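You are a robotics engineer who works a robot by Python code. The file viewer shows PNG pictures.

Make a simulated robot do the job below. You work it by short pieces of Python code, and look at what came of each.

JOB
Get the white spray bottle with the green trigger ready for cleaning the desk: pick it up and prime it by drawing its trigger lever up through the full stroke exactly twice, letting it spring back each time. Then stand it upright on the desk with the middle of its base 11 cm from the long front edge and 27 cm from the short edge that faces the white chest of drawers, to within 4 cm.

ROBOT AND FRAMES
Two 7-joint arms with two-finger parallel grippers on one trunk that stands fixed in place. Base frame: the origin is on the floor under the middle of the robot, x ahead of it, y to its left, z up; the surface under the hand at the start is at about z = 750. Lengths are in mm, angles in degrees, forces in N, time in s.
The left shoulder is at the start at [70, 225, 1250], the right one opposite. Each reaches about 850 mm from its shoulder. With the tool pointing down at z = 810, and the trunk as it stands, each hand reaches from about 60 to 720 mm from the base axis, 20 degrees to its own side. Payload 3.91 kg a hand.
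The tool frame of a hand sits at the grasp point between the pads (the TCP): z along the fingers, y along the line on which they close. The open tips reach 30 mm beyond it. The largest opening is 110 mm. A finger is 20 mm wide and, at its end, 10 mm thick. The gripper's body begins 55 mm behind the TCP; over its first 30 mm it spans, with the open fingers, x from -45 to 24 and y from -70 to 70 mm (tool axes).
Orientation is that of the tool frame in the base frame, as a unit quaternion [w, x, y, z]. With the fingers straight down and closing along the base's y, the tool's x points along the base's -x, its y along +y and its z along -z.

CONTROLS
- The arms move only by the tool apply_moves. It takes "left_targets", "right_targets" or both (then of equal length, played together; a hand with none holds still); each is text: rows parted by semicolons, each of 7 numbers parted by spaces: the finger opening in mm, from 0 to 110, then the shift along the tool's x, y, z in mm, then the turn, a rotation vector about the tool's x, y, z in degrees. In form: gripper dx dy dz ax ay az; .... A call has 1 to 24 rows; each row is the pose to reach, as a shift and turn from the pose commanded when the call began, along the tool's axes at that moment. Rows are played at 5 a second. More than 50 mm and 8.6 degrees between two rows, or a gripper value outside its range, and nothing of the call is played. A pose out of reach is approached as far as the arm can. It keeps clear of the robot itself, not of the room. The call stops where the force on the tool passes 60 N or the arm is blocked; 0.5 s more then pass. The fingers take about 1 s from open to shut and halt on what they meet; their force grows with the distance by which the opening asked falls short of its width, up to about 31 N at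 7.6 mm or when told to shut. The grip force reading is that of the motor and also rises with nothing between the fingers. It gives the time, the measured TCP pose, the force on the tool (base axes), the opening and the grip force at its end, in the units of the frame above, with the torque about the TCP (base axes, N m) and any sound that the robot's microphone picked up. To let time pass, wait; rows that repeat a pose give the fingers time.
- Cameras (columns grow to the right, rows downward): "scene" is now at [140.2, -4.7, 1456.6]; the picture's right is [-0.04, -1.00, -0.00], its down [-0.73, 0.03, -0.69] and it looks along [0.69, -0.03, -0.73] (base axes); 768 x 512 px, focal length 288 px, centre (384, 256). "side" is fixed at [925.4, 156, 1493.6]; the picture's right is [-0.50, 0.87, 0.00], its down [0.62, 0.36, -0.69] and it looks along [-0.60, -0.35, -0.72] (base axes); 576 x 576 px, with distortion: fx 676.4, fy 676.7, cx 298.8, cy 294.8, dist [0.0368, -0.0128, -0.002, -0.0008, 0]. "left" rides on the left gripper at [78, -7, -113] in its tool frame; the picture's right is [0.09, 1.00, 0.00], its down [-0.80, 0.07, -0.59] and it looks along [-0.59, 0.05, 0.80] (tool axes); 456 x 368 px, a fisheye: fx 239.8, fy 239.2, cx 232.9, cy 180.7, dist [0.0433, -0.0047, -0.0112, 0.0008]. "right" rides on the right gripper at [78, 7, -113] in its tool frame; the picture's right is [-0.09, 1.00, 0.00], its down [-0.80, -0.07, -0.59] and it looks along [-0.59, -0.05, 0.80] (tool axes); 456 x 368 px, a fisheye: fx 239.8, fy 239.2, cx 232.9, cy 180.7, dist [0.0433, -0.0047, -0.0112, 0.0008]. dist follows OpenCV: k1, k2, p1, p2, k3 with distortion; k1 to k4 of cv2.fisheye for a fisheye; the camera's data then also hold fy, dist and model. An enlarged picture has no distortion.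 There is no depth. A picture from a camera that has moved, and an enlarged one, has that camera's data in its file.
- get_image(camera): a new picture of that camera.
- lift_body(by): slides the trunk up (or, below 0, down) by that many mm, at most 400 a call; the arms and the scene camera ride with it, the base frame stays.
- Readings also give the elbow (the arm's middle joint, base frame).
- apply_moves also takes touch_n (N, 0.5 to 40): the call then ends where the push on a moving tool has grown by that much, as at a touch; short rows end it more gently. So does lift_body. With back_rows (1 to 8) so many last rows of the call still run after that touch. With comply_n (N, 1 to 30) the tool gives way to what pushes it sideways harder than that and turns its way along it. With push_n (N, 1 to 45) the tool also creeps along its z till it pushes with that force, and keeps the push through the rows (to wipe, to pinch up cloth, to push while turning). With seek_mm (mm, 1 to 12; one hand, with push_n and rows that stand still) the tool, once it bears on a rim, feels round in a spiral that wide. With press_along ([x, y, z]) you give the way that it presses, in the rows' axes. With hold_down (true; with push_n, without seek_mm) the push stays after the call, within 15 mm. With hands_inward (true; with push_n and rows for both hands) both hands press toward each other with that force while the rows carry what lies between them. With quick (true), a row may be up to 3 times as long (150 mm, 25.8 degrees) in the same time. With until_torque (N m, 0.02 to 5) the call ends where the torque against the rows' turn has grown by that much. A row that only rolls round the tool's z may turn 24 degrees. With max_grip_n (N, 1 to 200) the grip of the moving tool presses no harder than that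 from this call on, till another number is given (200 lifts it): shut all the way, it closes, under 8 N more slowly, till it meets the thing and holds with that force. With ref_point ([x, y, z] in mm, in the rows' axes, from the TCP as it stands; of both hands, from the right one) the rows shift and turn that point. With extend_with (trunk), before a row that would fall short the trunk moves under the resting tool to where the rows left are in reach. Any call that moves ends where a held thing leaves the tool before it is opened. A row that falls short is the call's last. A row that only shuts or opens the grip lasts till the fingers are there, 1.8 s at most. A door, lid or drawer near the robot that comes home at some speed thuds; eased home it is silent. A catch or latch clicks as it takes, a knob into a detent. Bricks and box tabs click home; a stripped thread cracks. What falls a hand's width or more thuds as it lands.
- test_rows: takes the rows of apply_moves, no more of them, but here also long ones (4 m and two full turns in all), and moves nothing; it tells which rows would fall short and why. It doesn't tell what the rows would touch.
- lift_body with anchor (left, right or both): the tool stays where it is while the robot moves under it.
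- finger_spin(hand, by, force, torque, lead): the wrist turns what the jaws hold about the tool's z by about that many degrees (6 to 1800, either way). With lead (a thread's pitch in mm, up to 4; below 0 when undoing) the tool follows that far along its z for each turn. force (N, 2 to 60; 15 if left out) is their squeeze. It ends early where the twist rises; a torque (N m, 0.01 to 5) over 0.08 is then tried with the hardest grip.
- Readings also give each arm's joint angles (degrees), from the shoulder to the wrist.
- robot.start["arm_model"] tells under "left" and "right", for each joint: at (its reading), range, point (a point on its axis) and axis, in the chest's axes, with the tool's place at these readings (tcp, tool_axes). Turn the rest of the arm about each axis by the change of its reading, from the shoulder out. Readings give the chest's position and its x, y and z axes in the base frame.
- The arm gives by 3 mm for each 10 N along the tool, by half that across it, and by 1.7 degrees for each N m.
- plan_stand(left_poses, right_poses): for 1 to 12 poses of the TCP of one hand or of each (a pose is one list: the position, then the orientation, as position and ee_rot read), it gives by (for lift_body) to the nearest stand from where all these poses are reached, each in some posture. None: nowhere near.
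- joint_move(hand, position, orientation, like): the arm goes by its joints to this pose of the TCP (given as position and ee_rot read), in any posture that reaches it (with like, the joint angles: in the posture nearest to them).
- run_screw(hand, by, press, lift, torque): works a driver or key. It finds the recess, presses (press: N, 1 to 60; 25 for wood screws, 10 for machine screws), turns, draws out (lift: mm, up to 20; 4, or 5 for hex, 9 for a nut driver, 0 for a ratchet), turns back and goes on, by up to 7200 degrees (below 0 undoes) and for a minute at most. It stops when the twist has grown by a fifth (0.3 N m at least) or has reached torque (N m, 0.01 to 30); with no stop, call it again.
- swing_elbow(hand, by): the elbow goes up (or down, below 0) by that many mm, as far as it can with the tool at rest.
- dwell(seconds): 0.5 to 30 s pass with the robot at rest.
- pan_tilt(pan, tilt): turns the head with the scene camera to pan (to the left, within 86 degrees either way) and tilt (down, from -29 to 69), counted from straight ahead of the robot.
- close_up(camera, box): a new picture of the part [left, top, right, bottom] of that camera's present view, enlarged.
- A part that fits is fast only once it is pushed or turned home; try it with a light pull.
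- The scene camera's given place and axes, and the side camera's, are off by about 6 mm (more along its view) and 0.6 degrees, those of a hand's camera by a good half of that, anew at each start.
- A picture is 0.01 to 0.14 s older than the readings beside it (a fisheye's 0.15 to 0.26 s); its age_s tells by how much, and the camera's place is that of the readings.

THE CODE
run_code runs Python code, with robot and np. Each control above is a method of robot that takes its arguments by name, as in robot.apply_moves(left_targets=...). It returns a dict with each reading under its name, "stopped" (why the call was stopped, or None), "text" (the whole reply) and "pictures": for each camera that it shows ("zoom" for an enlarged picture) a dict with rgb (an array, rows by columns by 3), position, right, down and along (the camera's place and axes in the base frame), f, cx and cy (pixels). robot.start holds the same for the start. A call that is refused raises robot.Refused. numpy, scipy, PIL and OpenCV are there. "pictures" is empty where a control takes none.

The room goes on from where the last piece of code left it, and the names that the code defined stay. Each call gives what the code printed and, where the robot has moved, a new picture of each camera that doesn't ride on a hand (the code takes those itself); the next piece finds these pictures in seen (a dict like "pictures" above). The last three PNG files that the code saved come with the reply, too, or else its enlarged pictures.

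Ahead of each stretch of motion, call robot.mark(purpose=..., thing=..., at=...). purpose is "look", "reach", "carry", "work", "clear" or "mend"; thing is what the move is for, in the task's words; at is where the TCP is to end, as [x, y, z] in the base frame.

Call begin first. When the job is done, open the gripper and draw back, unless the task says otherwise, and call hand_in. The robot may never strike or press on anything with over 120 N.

Request:
begin()

```text
The code runs in /workdir/runs/start0.
time_s: 0.0
left_position: [477.5, 112.6, 1125.2]
left_ee_rot: [0.0, 0.0, 1.0, 0.001]
left_contact_force: [-1.0, -0.9, 0.2]
left_ft_torque: [-0.05, -0.01, 0.0]
left_width: 110.1
left_finger_force: 0.1
left_joint angles: [124.6, 28.0, -109.1, 98.7, -83.7, 29.3, 157.2]
left_elbow: [298.6, 350.7, 1401.2]
right_position: [494.3, -379.8, 1088.2]
right_ee_rot: [-0.001, 0.001, 1.0, 0.001]
right_contact_force: [-0.2, 0.2, -0.3]
right_ft_torque: [-0.02, 0.01, 0.0]
right_width: 110.0
right_finger_force: 0.1
right_joint angles: [-36.0, 131.8, 29.4, 94.7, -72.2, 31.2, 123.0]
right_elbow: [203.7, -438.5, 1407.3]
trunk travel left (down, up): [-745.0, 195.0]
chest position: [4.1, -1.8, 1249.5]
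chest axes: [[1.0, -0.0002, -0.0042], [0.0002, 1.0, 0.001], [0.0042, -0.001, 1.0]]
head pan, tilt: [-2.2, 46.4]
at 0 s; pictures: scene, side
```

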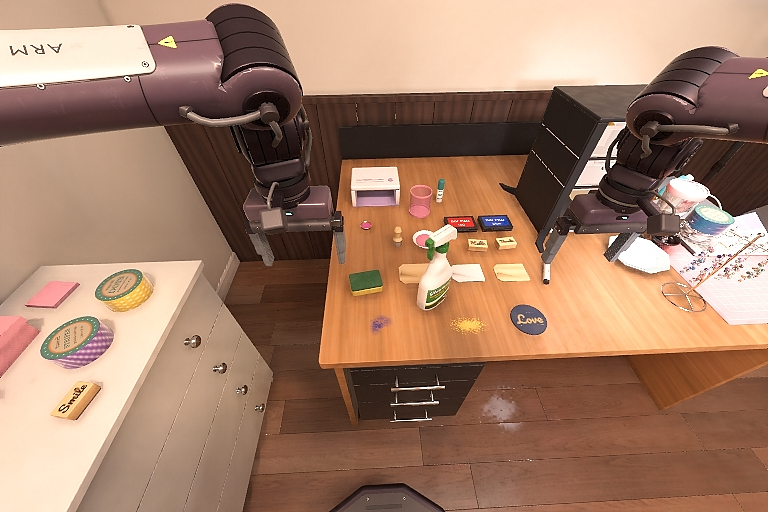

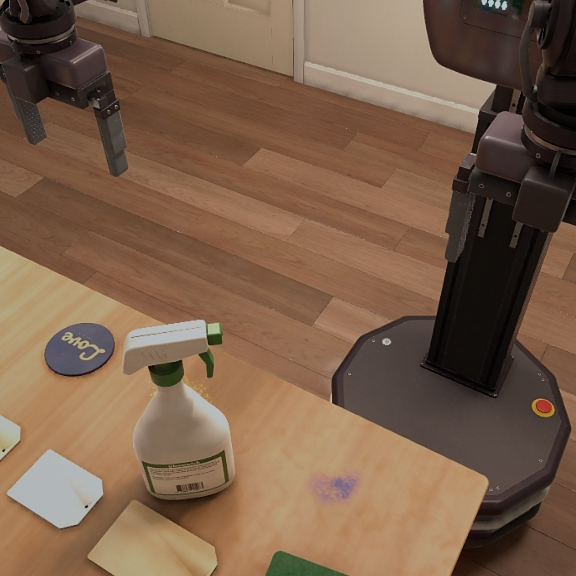

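```python
from PIL import Image
import json
print(robot.start.keys())
print(robot.start['text'])
for k,v in robot.start['pictures'].items():
    print(k,{a:b for a,b in v.items() if a!='rgb'})
print(robot.start['arm_model'])
z1=robot.close_up(camera='scene',box=[380,210,490,320])['pictures']['zoom']
z2=robot.close_up(camera='side',box=[100,300,260,520])['pictures']['zoom']
z3=robot.close_up(camera='side',box=[115,305,235,405])['pictures']['zoom']
for n,z in (('z1',z1),('z2',z2),('z3',z3)):
    print({a:b for a,b in z.items() if a!='rgb'}, z['rgb'].shape)
    Image.fromarray(z['rgb']).save(n+'.png')
```

```text
dict_keys(['stopped', 'text', 'time_s', 'left_position', 'left_ee_rot', 'left_contact_force', 'left_ft_torque', 'left_width', 'left_finger_force', 'left_joint angles', 'left_elbow', 'right_position', 'right_ee_rot', 'right_contact_force', 'right_ft_torque', 'right_width', 'right_finger_force', 'right_joint angles', 'right_elbow', 'trunk travel left (down, up)', 'chest position', 'chest axes', 'head pan, tilt', 'pictures', 'arm_model'])
time_s: 0.0
left_position: [477.5, 112.6, 1125.2]
left_ee_rot: [0.0, 0.0, 1.0, 0.001]
left_contact_force: [-1.0, -0.9, 0.2]
left_ft_torque: [-0.05, -0.01, 0.0]
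left_width: 110.1
left_finger_force: 0.1
left_joint angles: [124.6, 28.0, -109.1, 98.7, -83.7, 29.3, 157.2]
left_elbow: [298.6, 350.7, 1401.2]
right_position: [494.3, -379.8, 1088.2]
right_ee_rot: [-0.001, 0.001, 1.0, 0.001]
right_contact_force: [-0.2, 0.2, -0.3]
right_ft_torque: [-0.02, 0.01, 0.0]
right_width: 110.0
right_finger_force: 0.1
right_joint angles: [-36.0, 131.8, 29.4, 94.7, -72.2, 31.2, 123.0]
right_elbow: [203.7, -438.5, 1407.3]
trunk travel left (down, up): [-745.0, 195.0]
chest position: [4.1, -1.8, 1249.5]
chest axes: [[1.0, -0.0002, -0.0042], [0.0002, 1.0, 0.001], [0.0042, -0.001, 1.0]]
head pan, tilt: [-2.2, 46.4]
scene {'position': array([ 140.2,   -4.7, 1456.6]), 'right': array([-3.840e-02, -9.993e-01, -9.000e-04]), 'down': array([-0.7266,  0.0285, -0.6865]), 'along': array([ 0.686 , -0.0258, -0.7272]), 'f': 287.5, 'cx': 384.0, 'cy': 256.0, 'age_s': 0.041}
right {'position': array([ 415.5, -372.5, 1199.1]), 'right': array([8.850e-02, 9.961e-01, 6.000e-04]), 'down': array([ 0.8013, -0.0716,  0.5939]), 'along': array([ 0.5916, -0.052 , -0.8045]), 'f': 239.8, 'cx': 232.9, 'cy': 180.7, 'fy': 239.2, 'dist': array([ 0.0433, -0.0047, -0.0112,  0.0008]), 'model': 'fisheye', 'age_s': 0.241}
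left {'position': array([ 400.8,  105.7, 1238.1]), 'right': array([-8.96e-02,  9.96e-01,  7.00e-04]), 'down': array([0.8013, 0.0718, 0.594 ]), 'along': array([ 0.5915,  0.0538, -0.8046]), 'f': 239.8, 'cx': 232.9, 'cy': 180.7, 'fy': 239.2, 'dist': array([ 0.0433, -0.0047, -0.0112,  0.0008]), 'model': 'fisheye', 'age_s': 0.238}
side {'position': array([ 925.4,  156. , 1493.6]), 'right': array([-0.5011,  0.8654,  0.    ]), 'down': array([ 0.6235,  0.3611, -0.6934]), 'along': array([-0.6001, -0.3475, -0.7205]), 'f': 676.4, 'cx': 298.8, 'cy': 294.8, 'fy': 676.7, 'dist': array([ 0.0368, -0.0128, -0.002 , -0.0008,  0.    ]), 'model': 'radial', 'age_s': 0.019}
{'left': {'at': [124.56, 27.98, -109.12, 98.67, -83.74, 29.33, 157.18], 'range': [[-66.0, 170.0], [-23.0, 147.0], [-147.0, 147.0], [2.0, 144.0], [-84.0, 84.0], [-115.0, 115.0], [-172.0, 172.0]], 'point': [[64.8, 156.3, 0.3], [64.8, 226.3, 0.2], [130.0, 268.5, 45.6], [293.3, 350.5, 151.0], [433.4, 102.0, 135.0], [467.7, 116.1, 69.9], [468.1, 116.1, 14.9]], 'axis': [[0.0, -1.0, 0.001], [-0.5708, 0.0008, 0.8211], [-0.7252, -0.4696, -0.5036], [0.4131, 0.2884, -0.8638], [-0.7999, -0.3384, -0.4955], [-0.3876, 0.9218, -0.0038], [-0.0075, 0.001, 1.0]], 'slides': [False, False, False, False, False, False, False], 'tcp': [469.2, 116.0, -120.1], 'tool_axes': [[-1.0, 0.0003, -0.0075], [0.0003, 1.0, -0.001], [0.0075, -0.001, -1.0]]}, 'right': {'at': [-35.98, 131.77, 29.37, 94.7, -72.16, 31.22, 123.04], 'range': [[-66.0, 170.0], [-23.0, 147.0], [-147.0, 147.0], [2.0, 144.0], [-84.0, 84.0], [-115.0, 115.0], [-172.0, 172.0]], 'point': [[64.8, -153.7, 0.6], [64.8, -223.7, 0.7], [99.8, -290.8, 49.4], [199.9, -440.8, 158.9], [461.7, -345.0, 96.3], [483.4, -377.6, 32.3], [483.7, -377.7, -22.7]], 'axis': [[0.0, -1.0, 0.001], [-0.8116, 0.0006,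 0.5842], [0.3891, -0.7453, 0.5414], [-0.0183, 0.5814, 0.8134], [0.4633, -0.716, 0.5222], [0.8378, 0.546, 0.0053], [0.0069, -0.001, -1.0]], 'slides': [False, False, False, False, False, False, False], 'tcp': [484.7, -377.8, -157.7], 'tool_axes': [[-1.0, -0.0008, -0.0069], [-0.0008, 1.0, -0.001], [0.0069, -0.001, -1.0]]}}
{'position': array([ 140.2,   -4.7, 1456.6]), 'right': array([-3.840e-02, -9.993e-01, -9.000e-04]), 'down': array([-0.7266,  0.0285, -0.6865]), 'along': array([ 0.686 , -0.0258, -0.7272]), 'f': 1338.3, 'cx': 146.6, 'cy': 214.1, 'age_s': 0.041} (512, 768, 3)
{'position': array([ 925.4,  156. , 1493.6]), 'right': array([-0.5011,  0.8654,  0.    ]), 'down': array([ 0.6235,  0.3611, -0.6934]), 'along': array([-0.6001, -0.3475, -0.7205]), 'f': 1775.8, 'cx': 598.5, 'cy': -13.8, 'age_s': 0.019} (576, 576, 3)
{'position': array([ 925.4,  156. , 1493.6]), 'right': array([-0.5011,  0.8654,  0.    ]), 'down': array([ 0.6235,  0.3611, -0.6934]), 'along': array([-0.6001, -0.3475, -0.7205]), 'f': 3261.8, 'cx': 883.2, 'cy': -2.3, 'age_s': 0.019} (576, 576, 3)
at 0 s; pictures: z1.png, z2.png, z3.png
```

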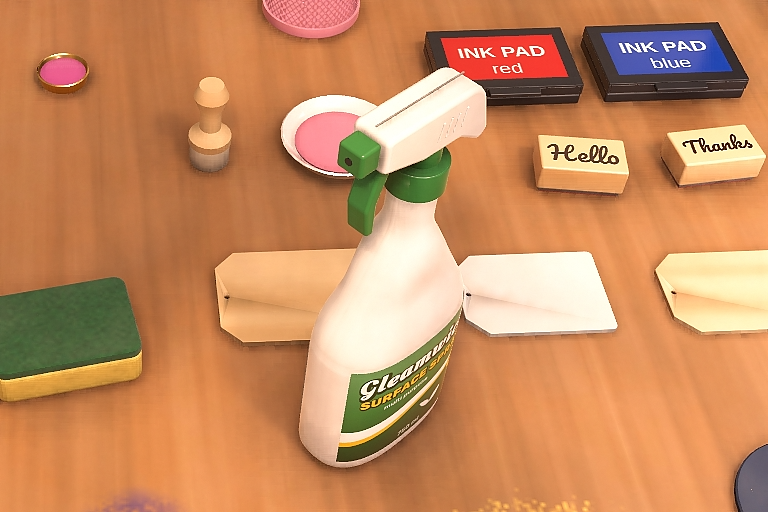

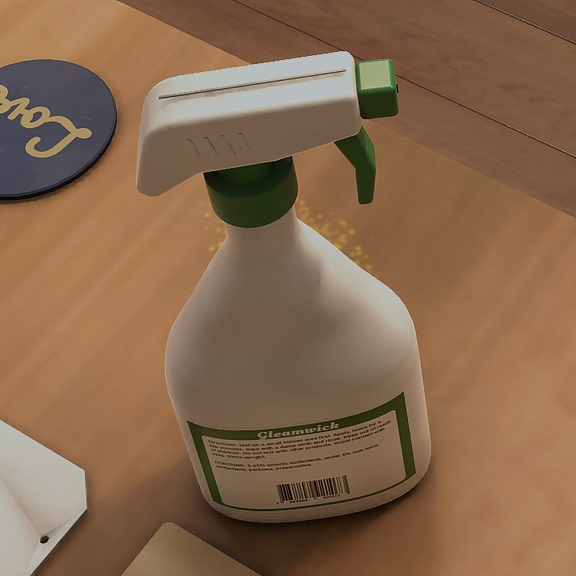

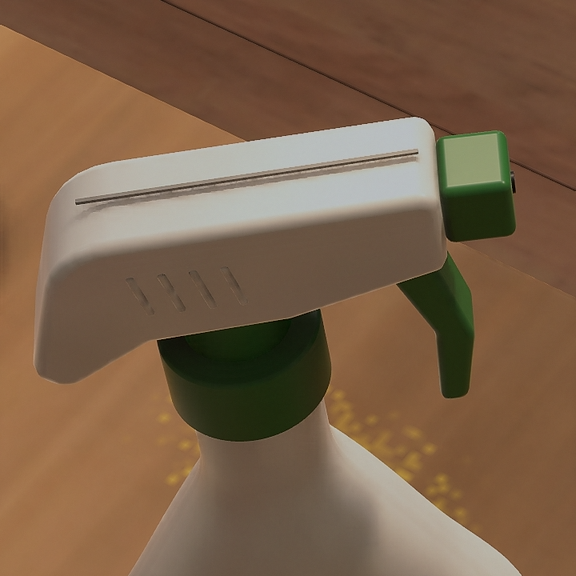

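```python
import cv2
from scipy.spatial.transform import Rotation as Rot
np.set_printoptions(precision=1,suppress=True)
def ray(c,u,v):
    fx=c['f'];fy=c.get('fy',fx)
    K=np.array([[fx,0,c['cx']],[0,fy,c['cy']],[0,0,1.]])
    p=np.array([[[u,v]]],float)
    if c.get('model')=='fisheye':
        x,y=cv2.fisheye.undistortPoints(p,K,np.array(c['dist'],float))[0,0]
    elif c.get('model')=='radial':
        x,y=cv2.undistortPoints(p,K,np.array(c['dist'],float))[0,0]
    else:
        x,y=(u-c['cx'])/fx,(v-c['cy'])/fy
    d=x*np.array(c['right'])+y*np.array(c['down'])+np.array(c['along'])
    return np.array(c['position'],float),d/np.linalg.norm(d)
def proj(c,P):
    P=np.atleast_2d(np.array(P,float))-c['position']
    Q=np.stack([P@c['right'],P@c['down'],P@c['along']],1)
    fx=c['f'];fy=c.get('fy',fx)
    K=np.array([[fx,0,c['cx']],[0,fy,c['cy']],[0,0,1.]])
    if c.get('model')=='fisheye':
        return cv2.fisheye.projectPoints(Q[None],np.zeros(3),np.zeros(3),K,np.array(c['dist'],float))[0][0]
    d=np.array(c['dist'],float) if c.get('model')=='radial' else np.zeros(5)
    return cv2.projectPoints(Q,np.zeros(3),np.zeros(3),K,d)[0][:,0]
def tri(*obs):
    A=np.zeros((3,3));b=np.zeros(3);R=[]
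    for c,u,v in obs:
        o,d=ray(c,u,v);M=np.eye(3)-np.outer(d,d);A+=M;b+=M@o;R.append((o,M))
    p=np.linalg.solve(A,b)
    return p,[round(float(np.linalg.norm(M@(p-o))),1) for o,M in R]
def onz(c,u,v,z=750):
    o,d=ray(c,u,v);return o+d*(z-o[2])/d[2]
print('seam front',tri((z1,377,125),(z3,417,152)))
print('seam rear',tri((z1,463,73),(z3,77,202)))
print('nozzle',tri((z1,348,161),(z3,514,183)))
print('trig tip',tri((z1,360,233),(z3,455,396)))
S0=robot.start['pictures']['scene'];D0=robot.start['pictures']['side']
print('corner',tri((S0,319,364),(D0,489,479)))
print('love',tri((S0,529,319),(D0,79,349)))
print('purple',tri((S0,380,323),(D0,337,487)))
for uv in [(319,364),(500,358),(767,346),(342,160),(330,260)]: print(uv,onz(S0,*uv))
for uv in [(489,479),(0,247),(453,575)]: print(uv,onz(D0,*uv))
L0=robot.get_image(camera='left')['pictures']['left'];R0=robot.get_image(camera='right')['pictures']['right']
Image.fromarray(np.hstack([L0['rgb'],R0['rgb']])).resize((1824,736),Image.LANCZOS).save('h.png')
z4=robot.close_up(camera='scene',box=[300,220,570,400])['pictures']['zoom'];Image.fromarray(z4['rgb']).save('z4.png')
z5=robot.close_up(camera='scene',box=[405,218,480,268])['pictures']['zoom'];Image.fromarray(z5['rgb']).save('z5.png')
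```

```text
seam front (array([ 609.3, -132.6, 1016.6]), [1.0, 1.0])
seam rear (array([ 650.2, -183.7, 1012.9]), [0.5, 0.5])
nozzle (array([ 598.1, -118.6, 1004.1]), [0.7, 0.7])
trig tip (array([ 609.7, -132.9,  939. ]), [1.5, 1.5])
corner (array([448.9, 149.9, 735.5]), [0.3, 0.3])
love (array([ 550.3, -425.7,  744.5]), [3.1, 3.1])
purple (array([556. ,  -6.8, 742.5]), [2.2, 2.2])
(319, 364) [442.8 146.6 750. ]
(500, 358) [ 440.5 -309.5  750. ]
(767, 346) [  445.4 -1014.5   750. ]
(342, 160) [1466.2  152.4  750. ]
(330, 260) [795.5 151.  750. ]
(489, 479) [457.9 150.3 750. ]
(0, 247) [ 456.4 -675.8  750. ]
(453, 575) [587.9 154.3 750. ]
at 0 s; pictures: h.png, z4.png, z5.png
```

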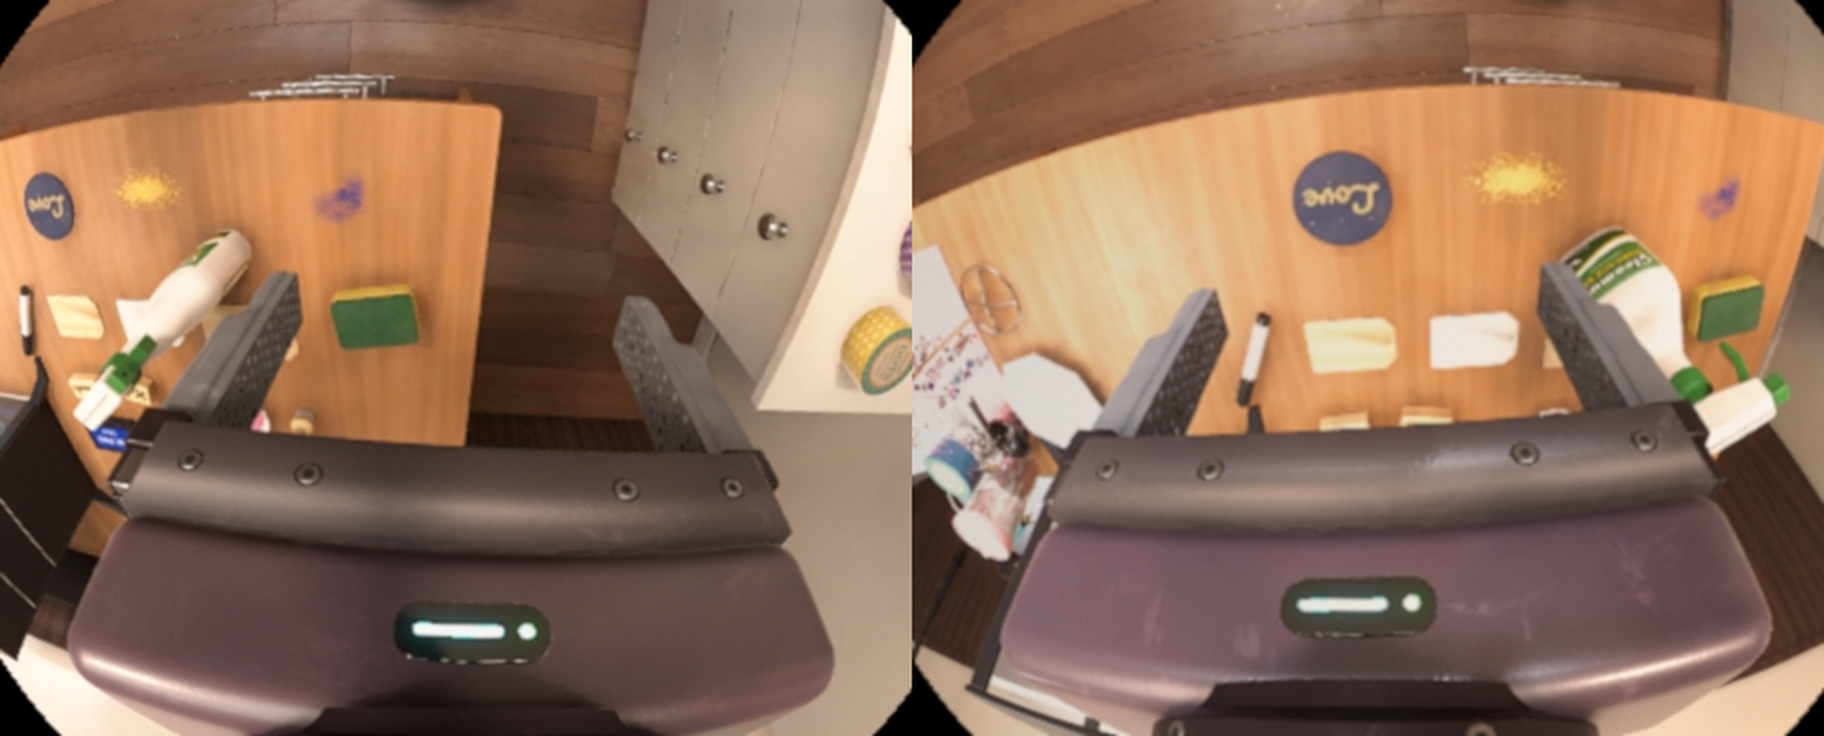

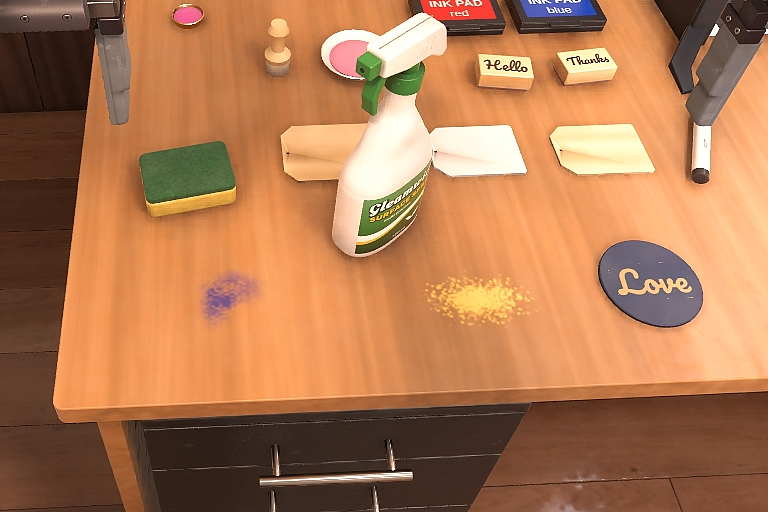

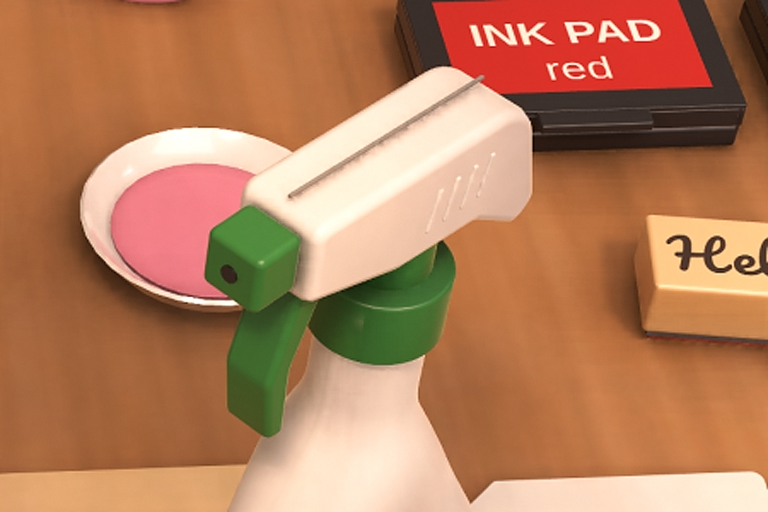

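```python
zr=robot.close_up(camera='right',box=[310,100,456,240])['pictures']['zoom']
zl=robot.close_up(camera='left',box=[20,105,150,225])['pictures']['zoom']
for n,z in (('zr',zr),('zl',zl)):
    print({a:b for a,b in z.items() if a!='rgb'}, z['rgb'].shape)
    Image.fromarray(z['rgb']).resize((z['rgb'].shape[1]*2,z['rgb'].shape[0]*2),Image.LANCZOS).save(n+'.png')
a=tri((z5,290,196),(z3,417,152));b=tri((z5,484,77),(z3,77,202));n=tri((z5,228,274),(z3,514,183))
print(a,b,n)
u=n[0]-b[0];u[2]=0;u/=np.linalg.norm(u);w=np.array([u[1],-u[0],0]);print(u*1000,np.degrees(np.arctan2(u[1],u[0])))
O=a[0].copy();O[2]=0
def onpl(c,uu,vv,off=0):
    o,d=ray(c,uu,vv);t=(off-(o-O)@w)/(d@w);p=o+t*d;return np.array([(p-O)@u,p[2]])
for nm,c,uv,off in [('trig tip front',z3,(467,396),5),('trig tip back',z3,(443,396),5),('knee front',z3,(472,322),5),('knee back',z3,(436,332),5),('top back',z3,(398,284),5),('top front',z3,(447,262),5),
  ('head front bottom',z3,(445,268),12),('tail bottom',z3,(62,383),12),('tail rear',z3,(35,365),10),('head bottom mid',z3,(160,338),12),
  ('collar L top',z3,(157,345),0),('collar R top',z3,(321,312),0),('collar L bot',z3,(172,400),0),('collar R bot',z3,(331,372),0),('neck L',z3,(199,450),0),('neck R',z3,(328,420),0),
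  ('sh L',z2,(166,360),0),('sh R',z2,(415,325),0),('base L',z2,(205,500),0),('base R',z2,(431,465),0)]:
    print(nm,onpl(c,*uv,off))
for nm,c,uv,off in [('trig tip',z5,(268,436),-5),('knee',z5,(262,378),-5),('head front bottom',z5,(312,301),-12),('tail bottom',z5,(515,221),-12),('collar R top',z5,(455,265),0),('base front',z1,(318,458),0)]:
    print(nm,onpl(c,*uv,off))
```

```text
{'position': array([ 415.5, -372.5, 1199.1]), 'right': array([0.1, 1. , 0. ]), 'down': array([ 0.8, -0.1,  0.6]), 'along': array([ 0.6, -0.1, -0.8]), 'f': 447.2, 'cx': -148.5, 'cy': 258.9, 'age_s': 0.241} (456, 456, 3)
{'position': array([ 400.8,  105.7, 1238.1]), 'right': array([-0.1,  1. ,  0. ]), 'down': array([0.8, 0.1, 0.6]), 'along': array([ 0.6,  0.1, -0.8]), 'f': 522.3, 'cx': 643.3, 'cy': 277.3, 'age_s': 0.238} (456, 456, 3)
(array([ 609.1, -132.5, 1016.2]), [0.6, 0.6]) (array([ 650.3, -184. , 1013.1]), [0.9, 0.9]) (array([ 597.9, -118.6, 1003.8]), [0.6, 0.6])
[-625.4  780.3    0. ] 128.70827277162383
trig tip front [  3.3 943.2]
trig tip back [ -1.7 944.2]
knee front [  6.5 967.6]
knee back [ -1.  965.7]
top back [ -7.  982.4]
top front [  3.3 987.4]
head front bottom [  3.2 994.1]
tail bottom [-75.  972.3]
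tail rear [-79.6 976.5]
head bottom mid [-54.1 982.8]
collar L top [-57.4 965.9]
collar R top [-23.6 970.3]
collar L bot [-57.2 947.4]
collar R bot [-24.  950.4]
neck L [-54.4 929.3]
neck R [-26.6 934.2]
sh L [-91.7 846.6]
sh R [ 13.2 848.9]
base L [-94.5 726. ]
base R [ 11.9 729.9]
trig tip [ -1.3 941.9]
knee [  5.  966.1]
head front bottom [  1.  993.8]
tail bottom [-75.5 970.9]
collar R top [-73.2 948.8]
base front [  1.4 729.5]
at 0 s; pictures: zr.png, zl.png
```

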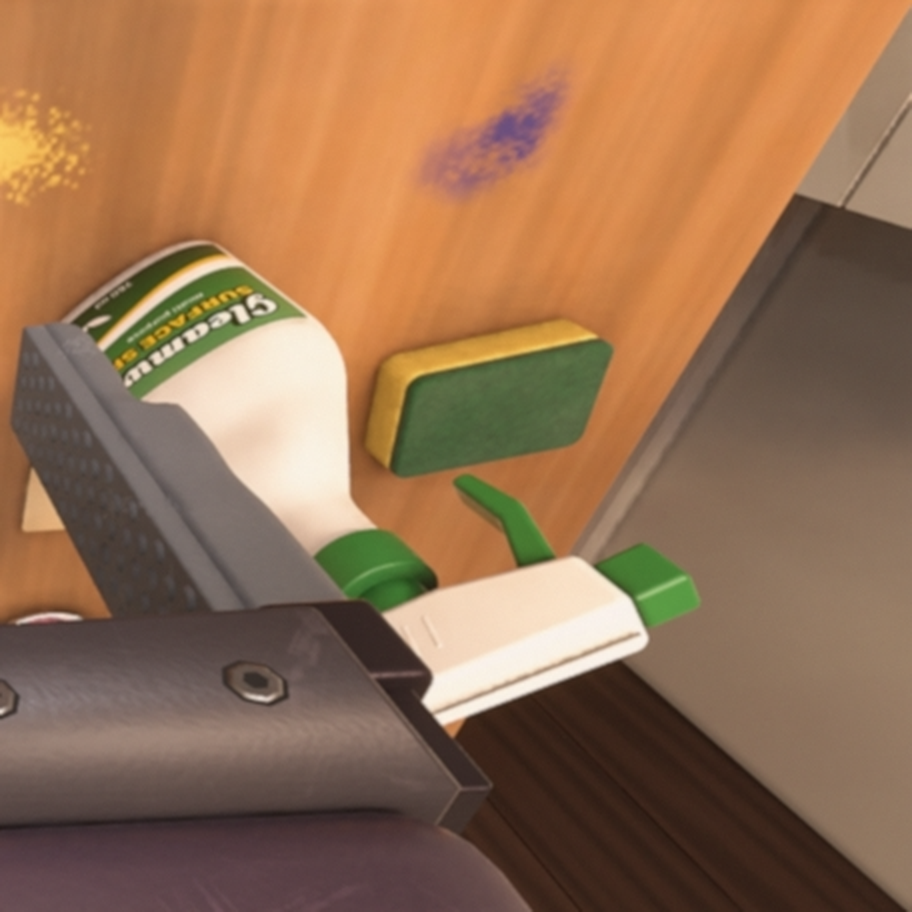

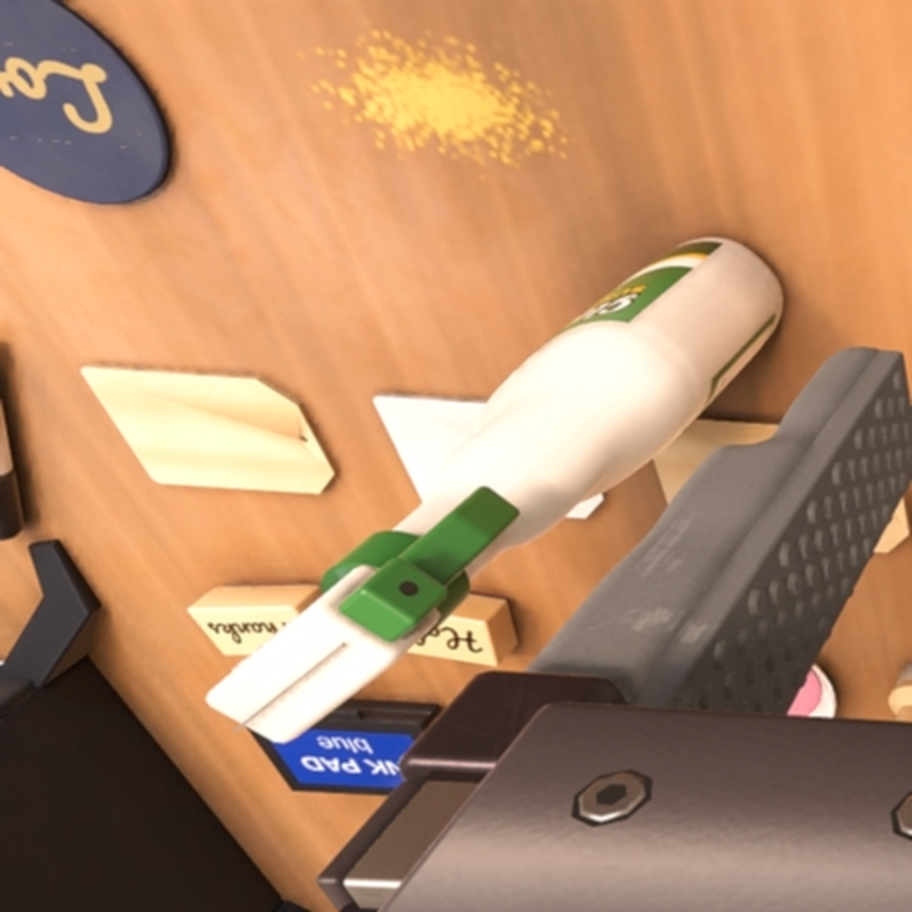

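```python
def sc(c,s):
    d=dict(c);d['f']=c['f']*s;d['cx']=(c['cx'])*s;d['cy']=(c['cy'])*s
    if 'fy' in c:d['fy']=c['fy']*s
    return d
zr2,zl2=sc(zr,2),sc(zl,2)
print(tri((z5,290,196),(z3,417,152),(zr2,638,634),(zl2,346,645)),tri((zr2,638,634),(zl2,346,645)))
print(tri((z5,484,77),(z3,77,202),(zl2,241,727)))
print(tri((z5,228,274),(z3,514,183),(zl2,408,589)))
print(tri((z5,255,426),(z3,455,392),(zr2,460,482),(zl2,502,499)),tri((zr2,460,482),(zl2,502,499)))
print('corner',tri((S0,319,364),(D0,489,479),(L0,251,53)),onz(L0,251,53))
print('love',tri((S0,529,319),(D0,79,349),(L0,24.5,103),(R0,(1342-912)/2,99)))
z6=robot.close_up(camera='side',box=[0,0,190,190])['pictures']['zoom'];Image.fromarray(z6['rgb']).save('z6.png')
z7=robot.close_up(camera='scene',box=[220,160,385,270])['pictures']['zoom'];Image.fromarray(z7['rgb']).save('z7.png')
z8=robot.close_up(camera='side',box=[396,90,576,270])['pictures']['zoom'];Image.fromarray(z8['rgb']).save('z8.png')
```

```text
(array([ 610.1, -131.8, 1019.9]), [3.3, 2.1, 0.8, 4.0]) (array([ 610.2, -132.2, 1022.3]), [2.0, 2.0])
(array([ 651.5, -183.2, 1015.8]), [2.7, 1.9, 3.3])
(array([ 599.3, -118.7, 1007.3]), [3.2, 2.4, 4.4])
(array([ 610.2, -131.9,  946.2]), [3.9, 3.8, 2.0, 5.4]) (array([ 609.2, -132.8,  950.7]), [2.6, 2.6])
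corner (array([449.9, 148.9, 736.1]), [1.3, 1.5, 2.6]) [450.  145.6 750. ]
love (array([ 551.4, -421.5,  749.9]), [5.3, 3.2, 5.3, 4.0])
at 0 s; pictures: z6.png, z7.png, z8.png
```

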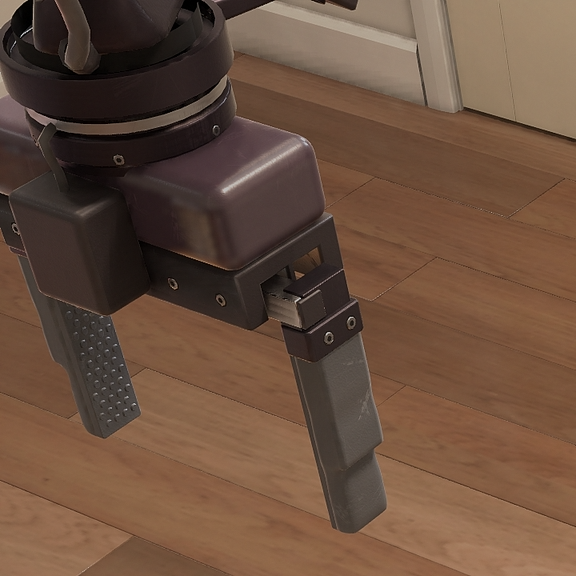

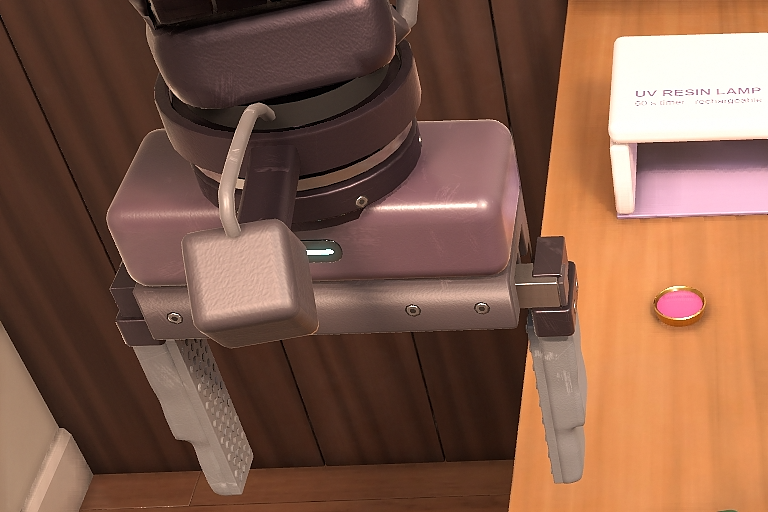

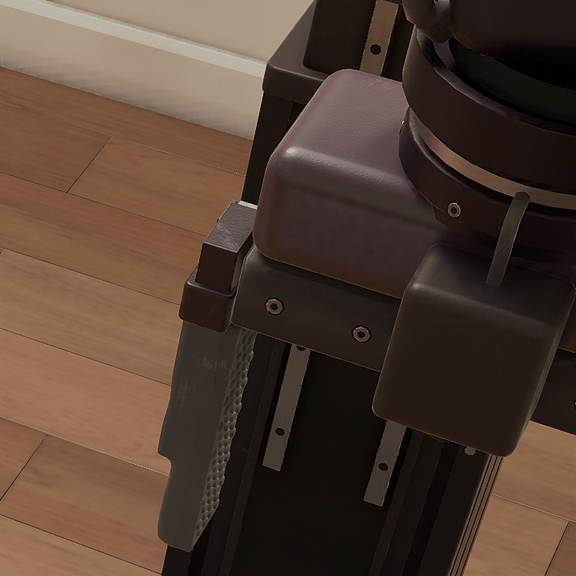

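```python
from PIL import ImageDraw
def Rq(q): return Rot.from_quat([q[1],q[2],q[3],q[0]]).as_matrix()
def qR(R):
    x,y,z,ww=Rot.from_matrix(R).as_quat();return [float(ww),float(x),float(y),float(z)]
st=robot.start
def tipsegs(st,h):
    p=np.array(st[h+'_position']);R=Rq(st[h+'_ee_rot']);g=st[h+'_width']/2;S=[]
    for s in (1,-1):
        c=[(10,s*g,30),(10,s*(g+10),30),(-10,s*(g+10),30),(-10,s*g,30)]
        c=[np.array(x,float) for x in c]
        for i in range(4):
            S.append((p+R@c[i],p+R@c[(i+1)%4]));S.append((p+R@c[i],p+R@(c[i]-[0,0,30])))
    return S
def overlay(c,segs,name,col=(0,255,255)):
    im=Image.fromarray(c['rgb']).copy();d=ImageDraw.Draw(im)
    for a_,b_ in segs:
        q=proj(c,[a_,b_]);d.line([tuple(q[0]),tuple(q[1])],fill=col,width=1)
    im.save(name)
sg=tipsegs(st,'left')+tipsegs(st,'right')
overlay(z6,sg,'z6.png');overlay(z7,sg,'z7.png');overlay(z8,sg,'z8.png')
def Rh(yaw,pitch,camup=True):
    y,p=np.radians([yaw,pitch]);z=np.array([np.cos(y)*np.cos(p),np.sin(y)*np.cos(p),-np.sin(p)])
    x=np.array([np.cos(y)*np.sin(p),np.sin(y)*np.sin(p),np.cos(p)])
    if not camup:x=-x
    return np.stack([x,np.cross(z,x),z],1)
def row(g,p0,R0_,p,R):
    return ' '.join('%.2f'%v for v in [g,*(R0_.T@(np.array(p)-p0)),*np.degrees(Rot.from_matrix(R0_.T@R).as_rotvec())])
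def test(h,poses,s=None):
    s=s or st
    p0=np.array(s[h+'_position']);R0_=Rq(s[h+'_ee_rot'])
    try: return robot.test_rows(**{h+'_targets':';'.join(row(100,p0,R0_,p,R) for p,R in poses)})['text']
    except robot.Refused as e: return 'REF '+str(e)
for cu in (True,False):
    print('left body',cu,test('left',[([540,-50,860],Rh(-51,10,cu)),([635,-163,830],Rh(-51,10,cu))]))
    print('right pinch',cu,test('right',[([500,-260,1020],Rh(39,10,cu)),([560,-120,1020],Rh(39,10,cu))]))
    print('left pinch',cu,test('left',[([480,-60,1020],Rh(-15,10,cu)),([560,-105,1020],Rh(-15,10,cu))]))
```

```text
left body True left hand would fall short: row 1, 2 (row 1: joint 5, 7 at its end (1 is at the shoulder); short by 247.0 mm and 110.0 degrees; another posture of the arm reaches the last pose; with extend_with the robot looks for a place from which the rows are in reach)
right pinch True right hand would fall short: row 1, 2 (row 1: joint 1, 7 at its end (1 is at the shoulder); short by 73.0 mm and 79.0 degrees; another posture of the arm reaches the last pose; with extend_with the robot looks for a place from which the rows are in reach)
left pinch True left hand would fall short: row 1, 2 (row 1: joint 5, 7 at its end (1 is at the shoulder); short by 177.0 mm and 147.0 degrees; another posture of the arm reaches the last pose; with extend_with the robot looks for a place from which the rows are in reach)
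left body False every row is in reach
right pinch False every row is in reach
left pinch False left hand would fall short: row 1 (row 1: joint 5, 7 at its end (1 is at the shoulder); short by 115.0 mm and 46.0 degrees; another posture of the arm reaches the last pose; with extend_with the robot looks for a place from which the rows are in reach)
at 0 s; pictures: scene, side, z6.png, z7.png, z8.png
```

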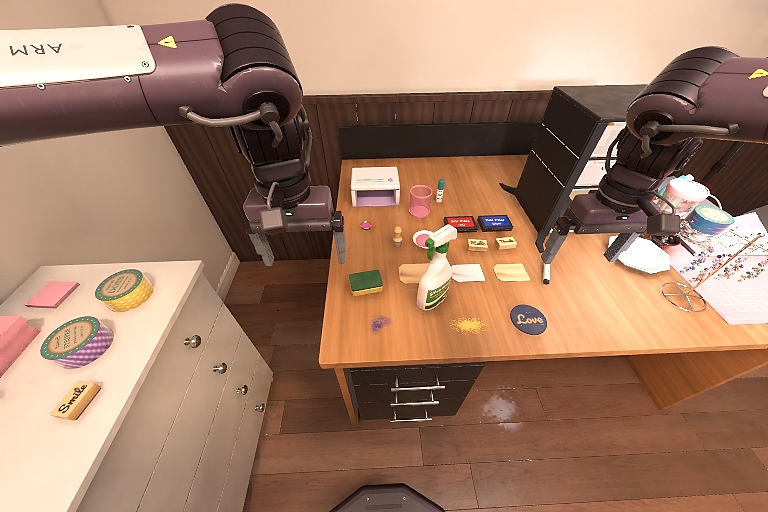

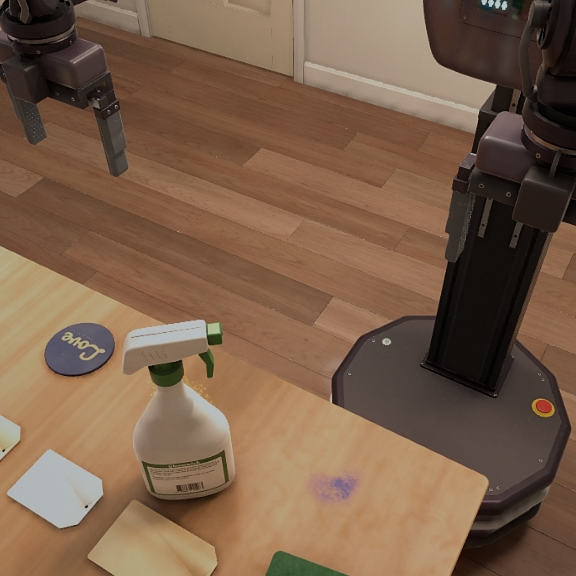

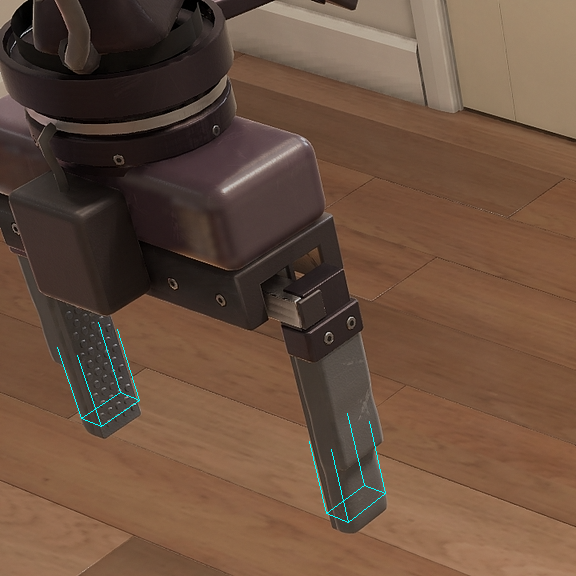

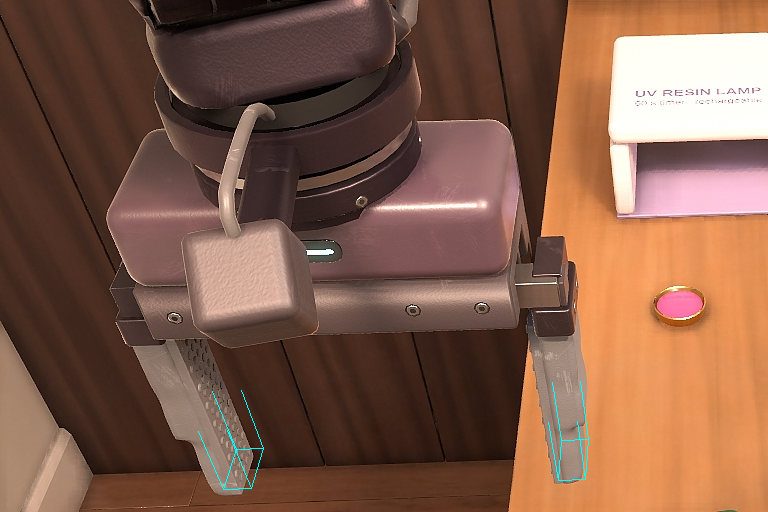

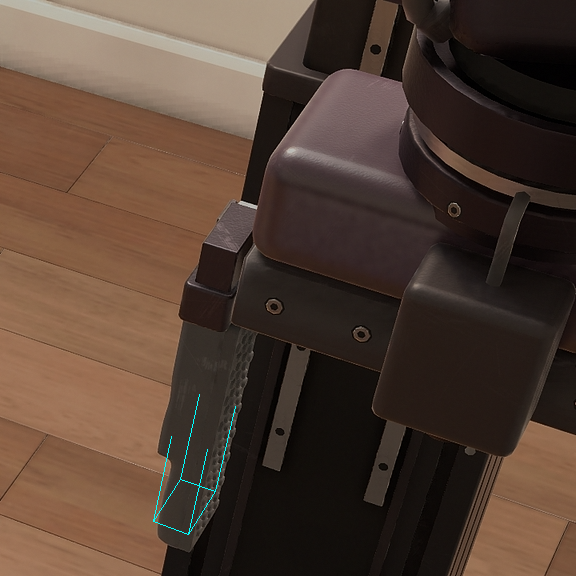

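```python
from scipy.spatial.transform import Slerp
def Rd(xyaw):
    a_=np.radians(xyaw);x=np.array([np.cos(a_),np.sin(a_),0]);z=np.array([0,0,-1.]);return np.stack([x,np.cross(z,x),z],1)
def lin(p0,R0_,p1,R1,n):
    s=Slerp([0,1],Rot.from_matrix([R0_,R1]))
    return [(np.array(p0)+(np.array(p1)-np.array(p0))*t,s(t).as_matrix()) for t in np.linspace(0,1,n+1)[1:]]
pR,RR=np.array(st['right_position']),Rq(st['right_ee_rot']);pL,RL=np.array(st['left_position']),Rq(st['left_ee_rot'])
for xy in (128.7,-51.3):
  for ny in (90,70):
    P=lin(pR,RR,[635,-163,1090],Rd(xy),12)+[([635,-163,1018],Rd(xy)),([635,-163,1060],Rd(xy))]+lin([635,-163,1060],Rd(xy),[560,-120,1085],Rd(xy+ny-128.7),8)
    print(xy,ny,test('right',P))
for ny in (90,75,60,50):
  for pit in (5,15,25):
    R=Rh(ny-90,pit,False);pe=np.array([560,-110,1020.])-15*R[:,2];pp=pe-80*R[:,2]
    print(ny,pit,test('left',lin(pL,RL,pp,R,16)+lin(pp,R,pe,R,4)))
```

```text
128.7 90 right hand would fall short: row 7, 8, 9, 10, 11, 12, 13, 14, 15, 16, 17, 18, 19, 20, 21, 22 (row 7: joint 2, 5 at its end (1 is at the shoulder); short by 6.0 mm and 1.0 degrees; another posture of the arm reaches the last pose; with extend_with the robot looks for a place from which the rows are in reach)
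128.7 70 right hand would fall short: row 7, 8, 9, 10, 11, 12, 13, 14, 15, 16, 17, 18, 19, 20, 21, 22 (row 7: joint 2, 5 at its end (1 is at the shoulder); short by 6.0 mm and 1.0 degrees; another posture of the arm reaches the last pose; with extend_with the robot looks for a place from which the rows are in reach)
-51.3 90 right hand would fall short: row 7, 8, 9, 10, 11, 12, 13, 14, 15, 16, 17, 18, 19, 20, 21, 22 (row 7: joint 2, 5 at its end (1 is at the shoulder); short by 5.0 mm and 2.0 degrees; another posture of the arm reaches the last pose; with extend_with the robot looks for a place from which the rows are in reach)
-51.3 70 right hand would fall short: row 7, 8, 9, 10, 11, 12, 13, 14, 15, 16, 17, 18, 19, 20, 21, 22 (row 7: joint 2, 5 at its end (1 is at the shoulder); short by 5.0 mm and 2.0 degrees; another posture of the arm reaches the last pose; with extend_with the robot looks for a place from which the rows are in reach)
90 5 left hand would fall short: row 4, 5, 6, 7, 8, 9, 10, 11, 12, 13, 14, 15, 16, 17, 18, 19, 20 (row 4: joint 5, 7 at its end (1 is at the shoulder); short by 7.0 mm and 2.0 degrees; another posture of the arm reaches the last pose; with extend_with the robot looks for a place from which the rows are in reach)
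90 15 left hand would fall short: row 5, 6, 7, 8, 9, 10, 11, 12, 13, 14, 15, 16, 17, 18, 19, 20 (row 5: joint 5, 7 at its end (1 is at the shoulder); short by 15.0 mm and 5.0 degrees; another posture of the arm reaches the last pose; with extend_with the robot looks for a place from which the rows are in reach)
90 25 left hand would fall short: row 5, 6, 7, 8, 9, 10, 11, 12, 13, 14, 15, 16, 17, 18, 19, 20 (row 5: joint 5, 7 at its end (1 is at the shoulder); short by 8.0 mm and 2.0 degrees; another posture of the arm reaches the last pose; with extend_with the robot looks for a place from which the rows are in reach)
75 5 left hand would fall short: row 6, 7, 8, 9, 10, 11, 12, 13, 14 (row 6: joint 5, 7 at its end (1 is at the shoulder); short by 8.0 mm and 3.0 degrees; another posture of the arm reaches the last pose; with extend_with the robot looks for a place from which the rows are in reach)
75 15 left hand would fall short: row 7, 8, 9, 10, 11, 12, 13, 14, 15, 16 (row 7: joint 5, 7 at its end (1 is at the shoulder); short by 13.0 mm and 4.0 degrees; another posture of the arm reaches the last pose; with extend_with the robot looks for a place from which the rows are in reach)
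75 25 left hand would fall short: row 8, 9, 10, 11, 12, 13, 14, 15, 16 (row 8: joint 5, 7 at its end (1 is at the shoulder); short by 8.0 mm and 2.0 degrees; another posture of the arm reaches the last pose; with extend_with the robot looks for a place from which the rows are in reach)
60 5 every row is in reach
60 15 every row is in reach
60 25 every row is in reach
50 5 every row is in reach
50 15 every row is in reach
50 25 every row is in reach
at 0 s; pictures: scene, side
```

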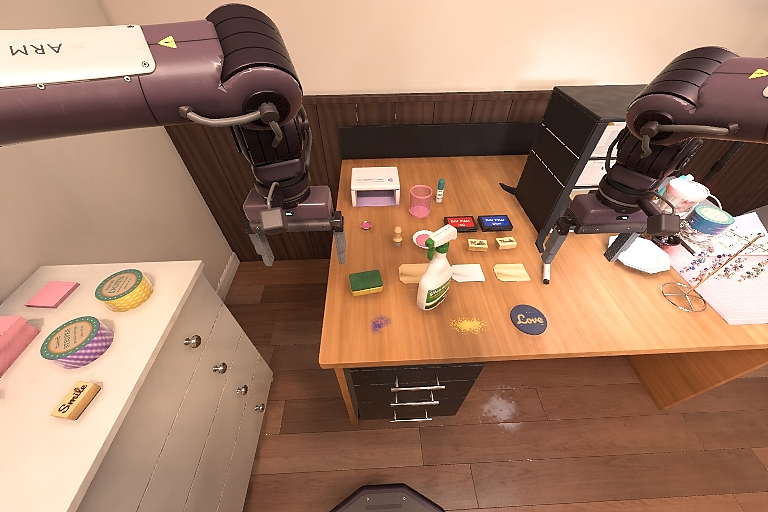

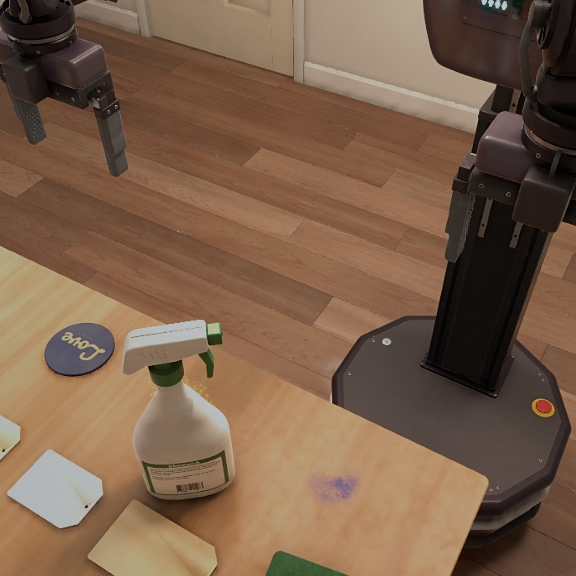

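```python
from scipy.optimize import least_squares
AM=robot.start['arm_model'];C0=np.array(st['chest position']);CA=np.array(st['chest axes']).T
def fk(h,q,dz=0,full=False):
    m=AM[h];R=np.eye(3);t=np.zeros(3);pts=[]
    for i in range(7):
        ax=np.array(m['axis'][i]);ax=ax/np.linalg.norm(ax);pt=np.array(m['point'][i]);pts.append(C0+[0,0,dz]+CA@(R@pt+t))
        Ri=Rot.from_rotvec(ax*np.radians(q[i]-m['at'][i])).as_matrix()
        t=R@(pt-Ri@pt)+t;R=R@Ri
    p=C0+[0,0,dz]+CA@(R@np.array(m['tcp'])+t);Ro=CA@R@np.array(m['tool_axes']).T
    return (p,Ro,pts) if full else (p,Ro)
print(fk('left',AM['left']['at'])[0],fk('right',AM['right']['at'])[0])
def ik(h,p,R,q0,dz=0,wq=0.02,wl=0.02):
    rg=np.array(AM[h]['range'])
    def f(q):
        pp,Rr=fk(h,q,dz)
        mg=np.minimum(q-rg[:,0],rg[:,1]-q)
        return np.r_[pp-p,3*np.degrees(Rot.from_matrix(Rr@R.T).as_rotvec()),wq*(q-q0),wl*np.maximum(0,20-mg)]
    r=least_squares(f,np.clip(q0,rg[:,0]+.01,rg[:,1]-.01),bounds=(rg[:,0],rg[:,1]),max_nfev=40)
    return r.x,np.linalg.norm(r.fun[:6])
def follow(h,P,q0,dz=0):
    q=np.array(q0,float);out=[]
    for p,R in P:
        q,e=ik(h,np.array(p,float),R,q,dz);out.append((q,e))
    return out
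for dz in (0,100,190):
  for xy in (128.7,-51.3):
    P=lin(pR+[0,0,dz],RR,[635,-163,1080],Rd(xy),8)+[([635,-163,1018],Rd(xy))]+lin([635,-163,1060],Rd(xy),[560,-120,1080],Rd(xy+65-128.7),4)
    o=follow('right',P,AM['right']['at'],dz)
    print(dz,xy,np.array([e for q,e in o]));print('   ',o[8][0],o[-1][0],fk('right',o[-1][0],dz,True)[2][3])
```

```text
[ 472.8  114.2 1127.5] [ 488.1 -379.5 1089.4]
0 128.7 [  0.    0.    0.    0.    6.5  21.1  41.1  68.8  81.7 103.7 140.9 180.1
 221.7]
    [-66.  147.   57.6  77.4 -61.7  24.8 172. ] [-66.  147.   60.9  61.8 -84.   53.1 172. ] [ 311.3 -374.4 1347. ]
0 -51.3 [ 0.   0.   0.   0.   6.7 21.3 37.  53.2 57.5 48.4 43.6 39.5 36.1]
    [-66.  147.   56.5  82.6 -56.6  19.4  14.1] [-66.  147.   72.   90.2 -75.   18.7  83.3] [ 310.6 -373.1 1350.6]
100 128.7 [  0.    0.    0.    0.    8.4  27.9  59.   92.8 114.8 132.3 169.9 208.1
 244.3]
    [-66.  147.   43.2  84.5 -42.6  20.3 172. ] [-66.  147.   54.2  65.9 -84.   53.2 172. ] [ 311.5 -375.4 1445. ]
100 -51.3 [ 0.   0.   0.   0.   8.6 25.7 44.1 64.  82.  62.2 56.4 51.3 46.9]
    [-66.  147.   40.8  88.8 -35.6  15.3  20.8] [-66.  147.   55.1  95.6 -54.3  15.5  88.7] [ 311.5 -375.3 1445.3]
190 128.7 [  0.    0.    0.    0.   17.3  49.2  87.2 126.2 155.  165.3 202.3 241.5
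 280. ]
    [-66.  147.   31.2  91.2 -25.7  11.7 172. ] [-66.  147.   47.3  74.4 -69.1  45.8 172. ] [ 311.5 -376.7 1532.9]
190 -51.3 [  0.    0.    0.    0.   17.5  39.8  65.1  93.3 125.1  94.7  87.6  81.2
  75.7]
    [-66.  147.   29.8  93.5 -21.5   9.7  23.4] [-66.  147.   40.4  99.8 -34.8  10.1  91.3] [ 311.3 -378.1 1531. ]
at 0 s; pictures: none, as the robot has not moved
```

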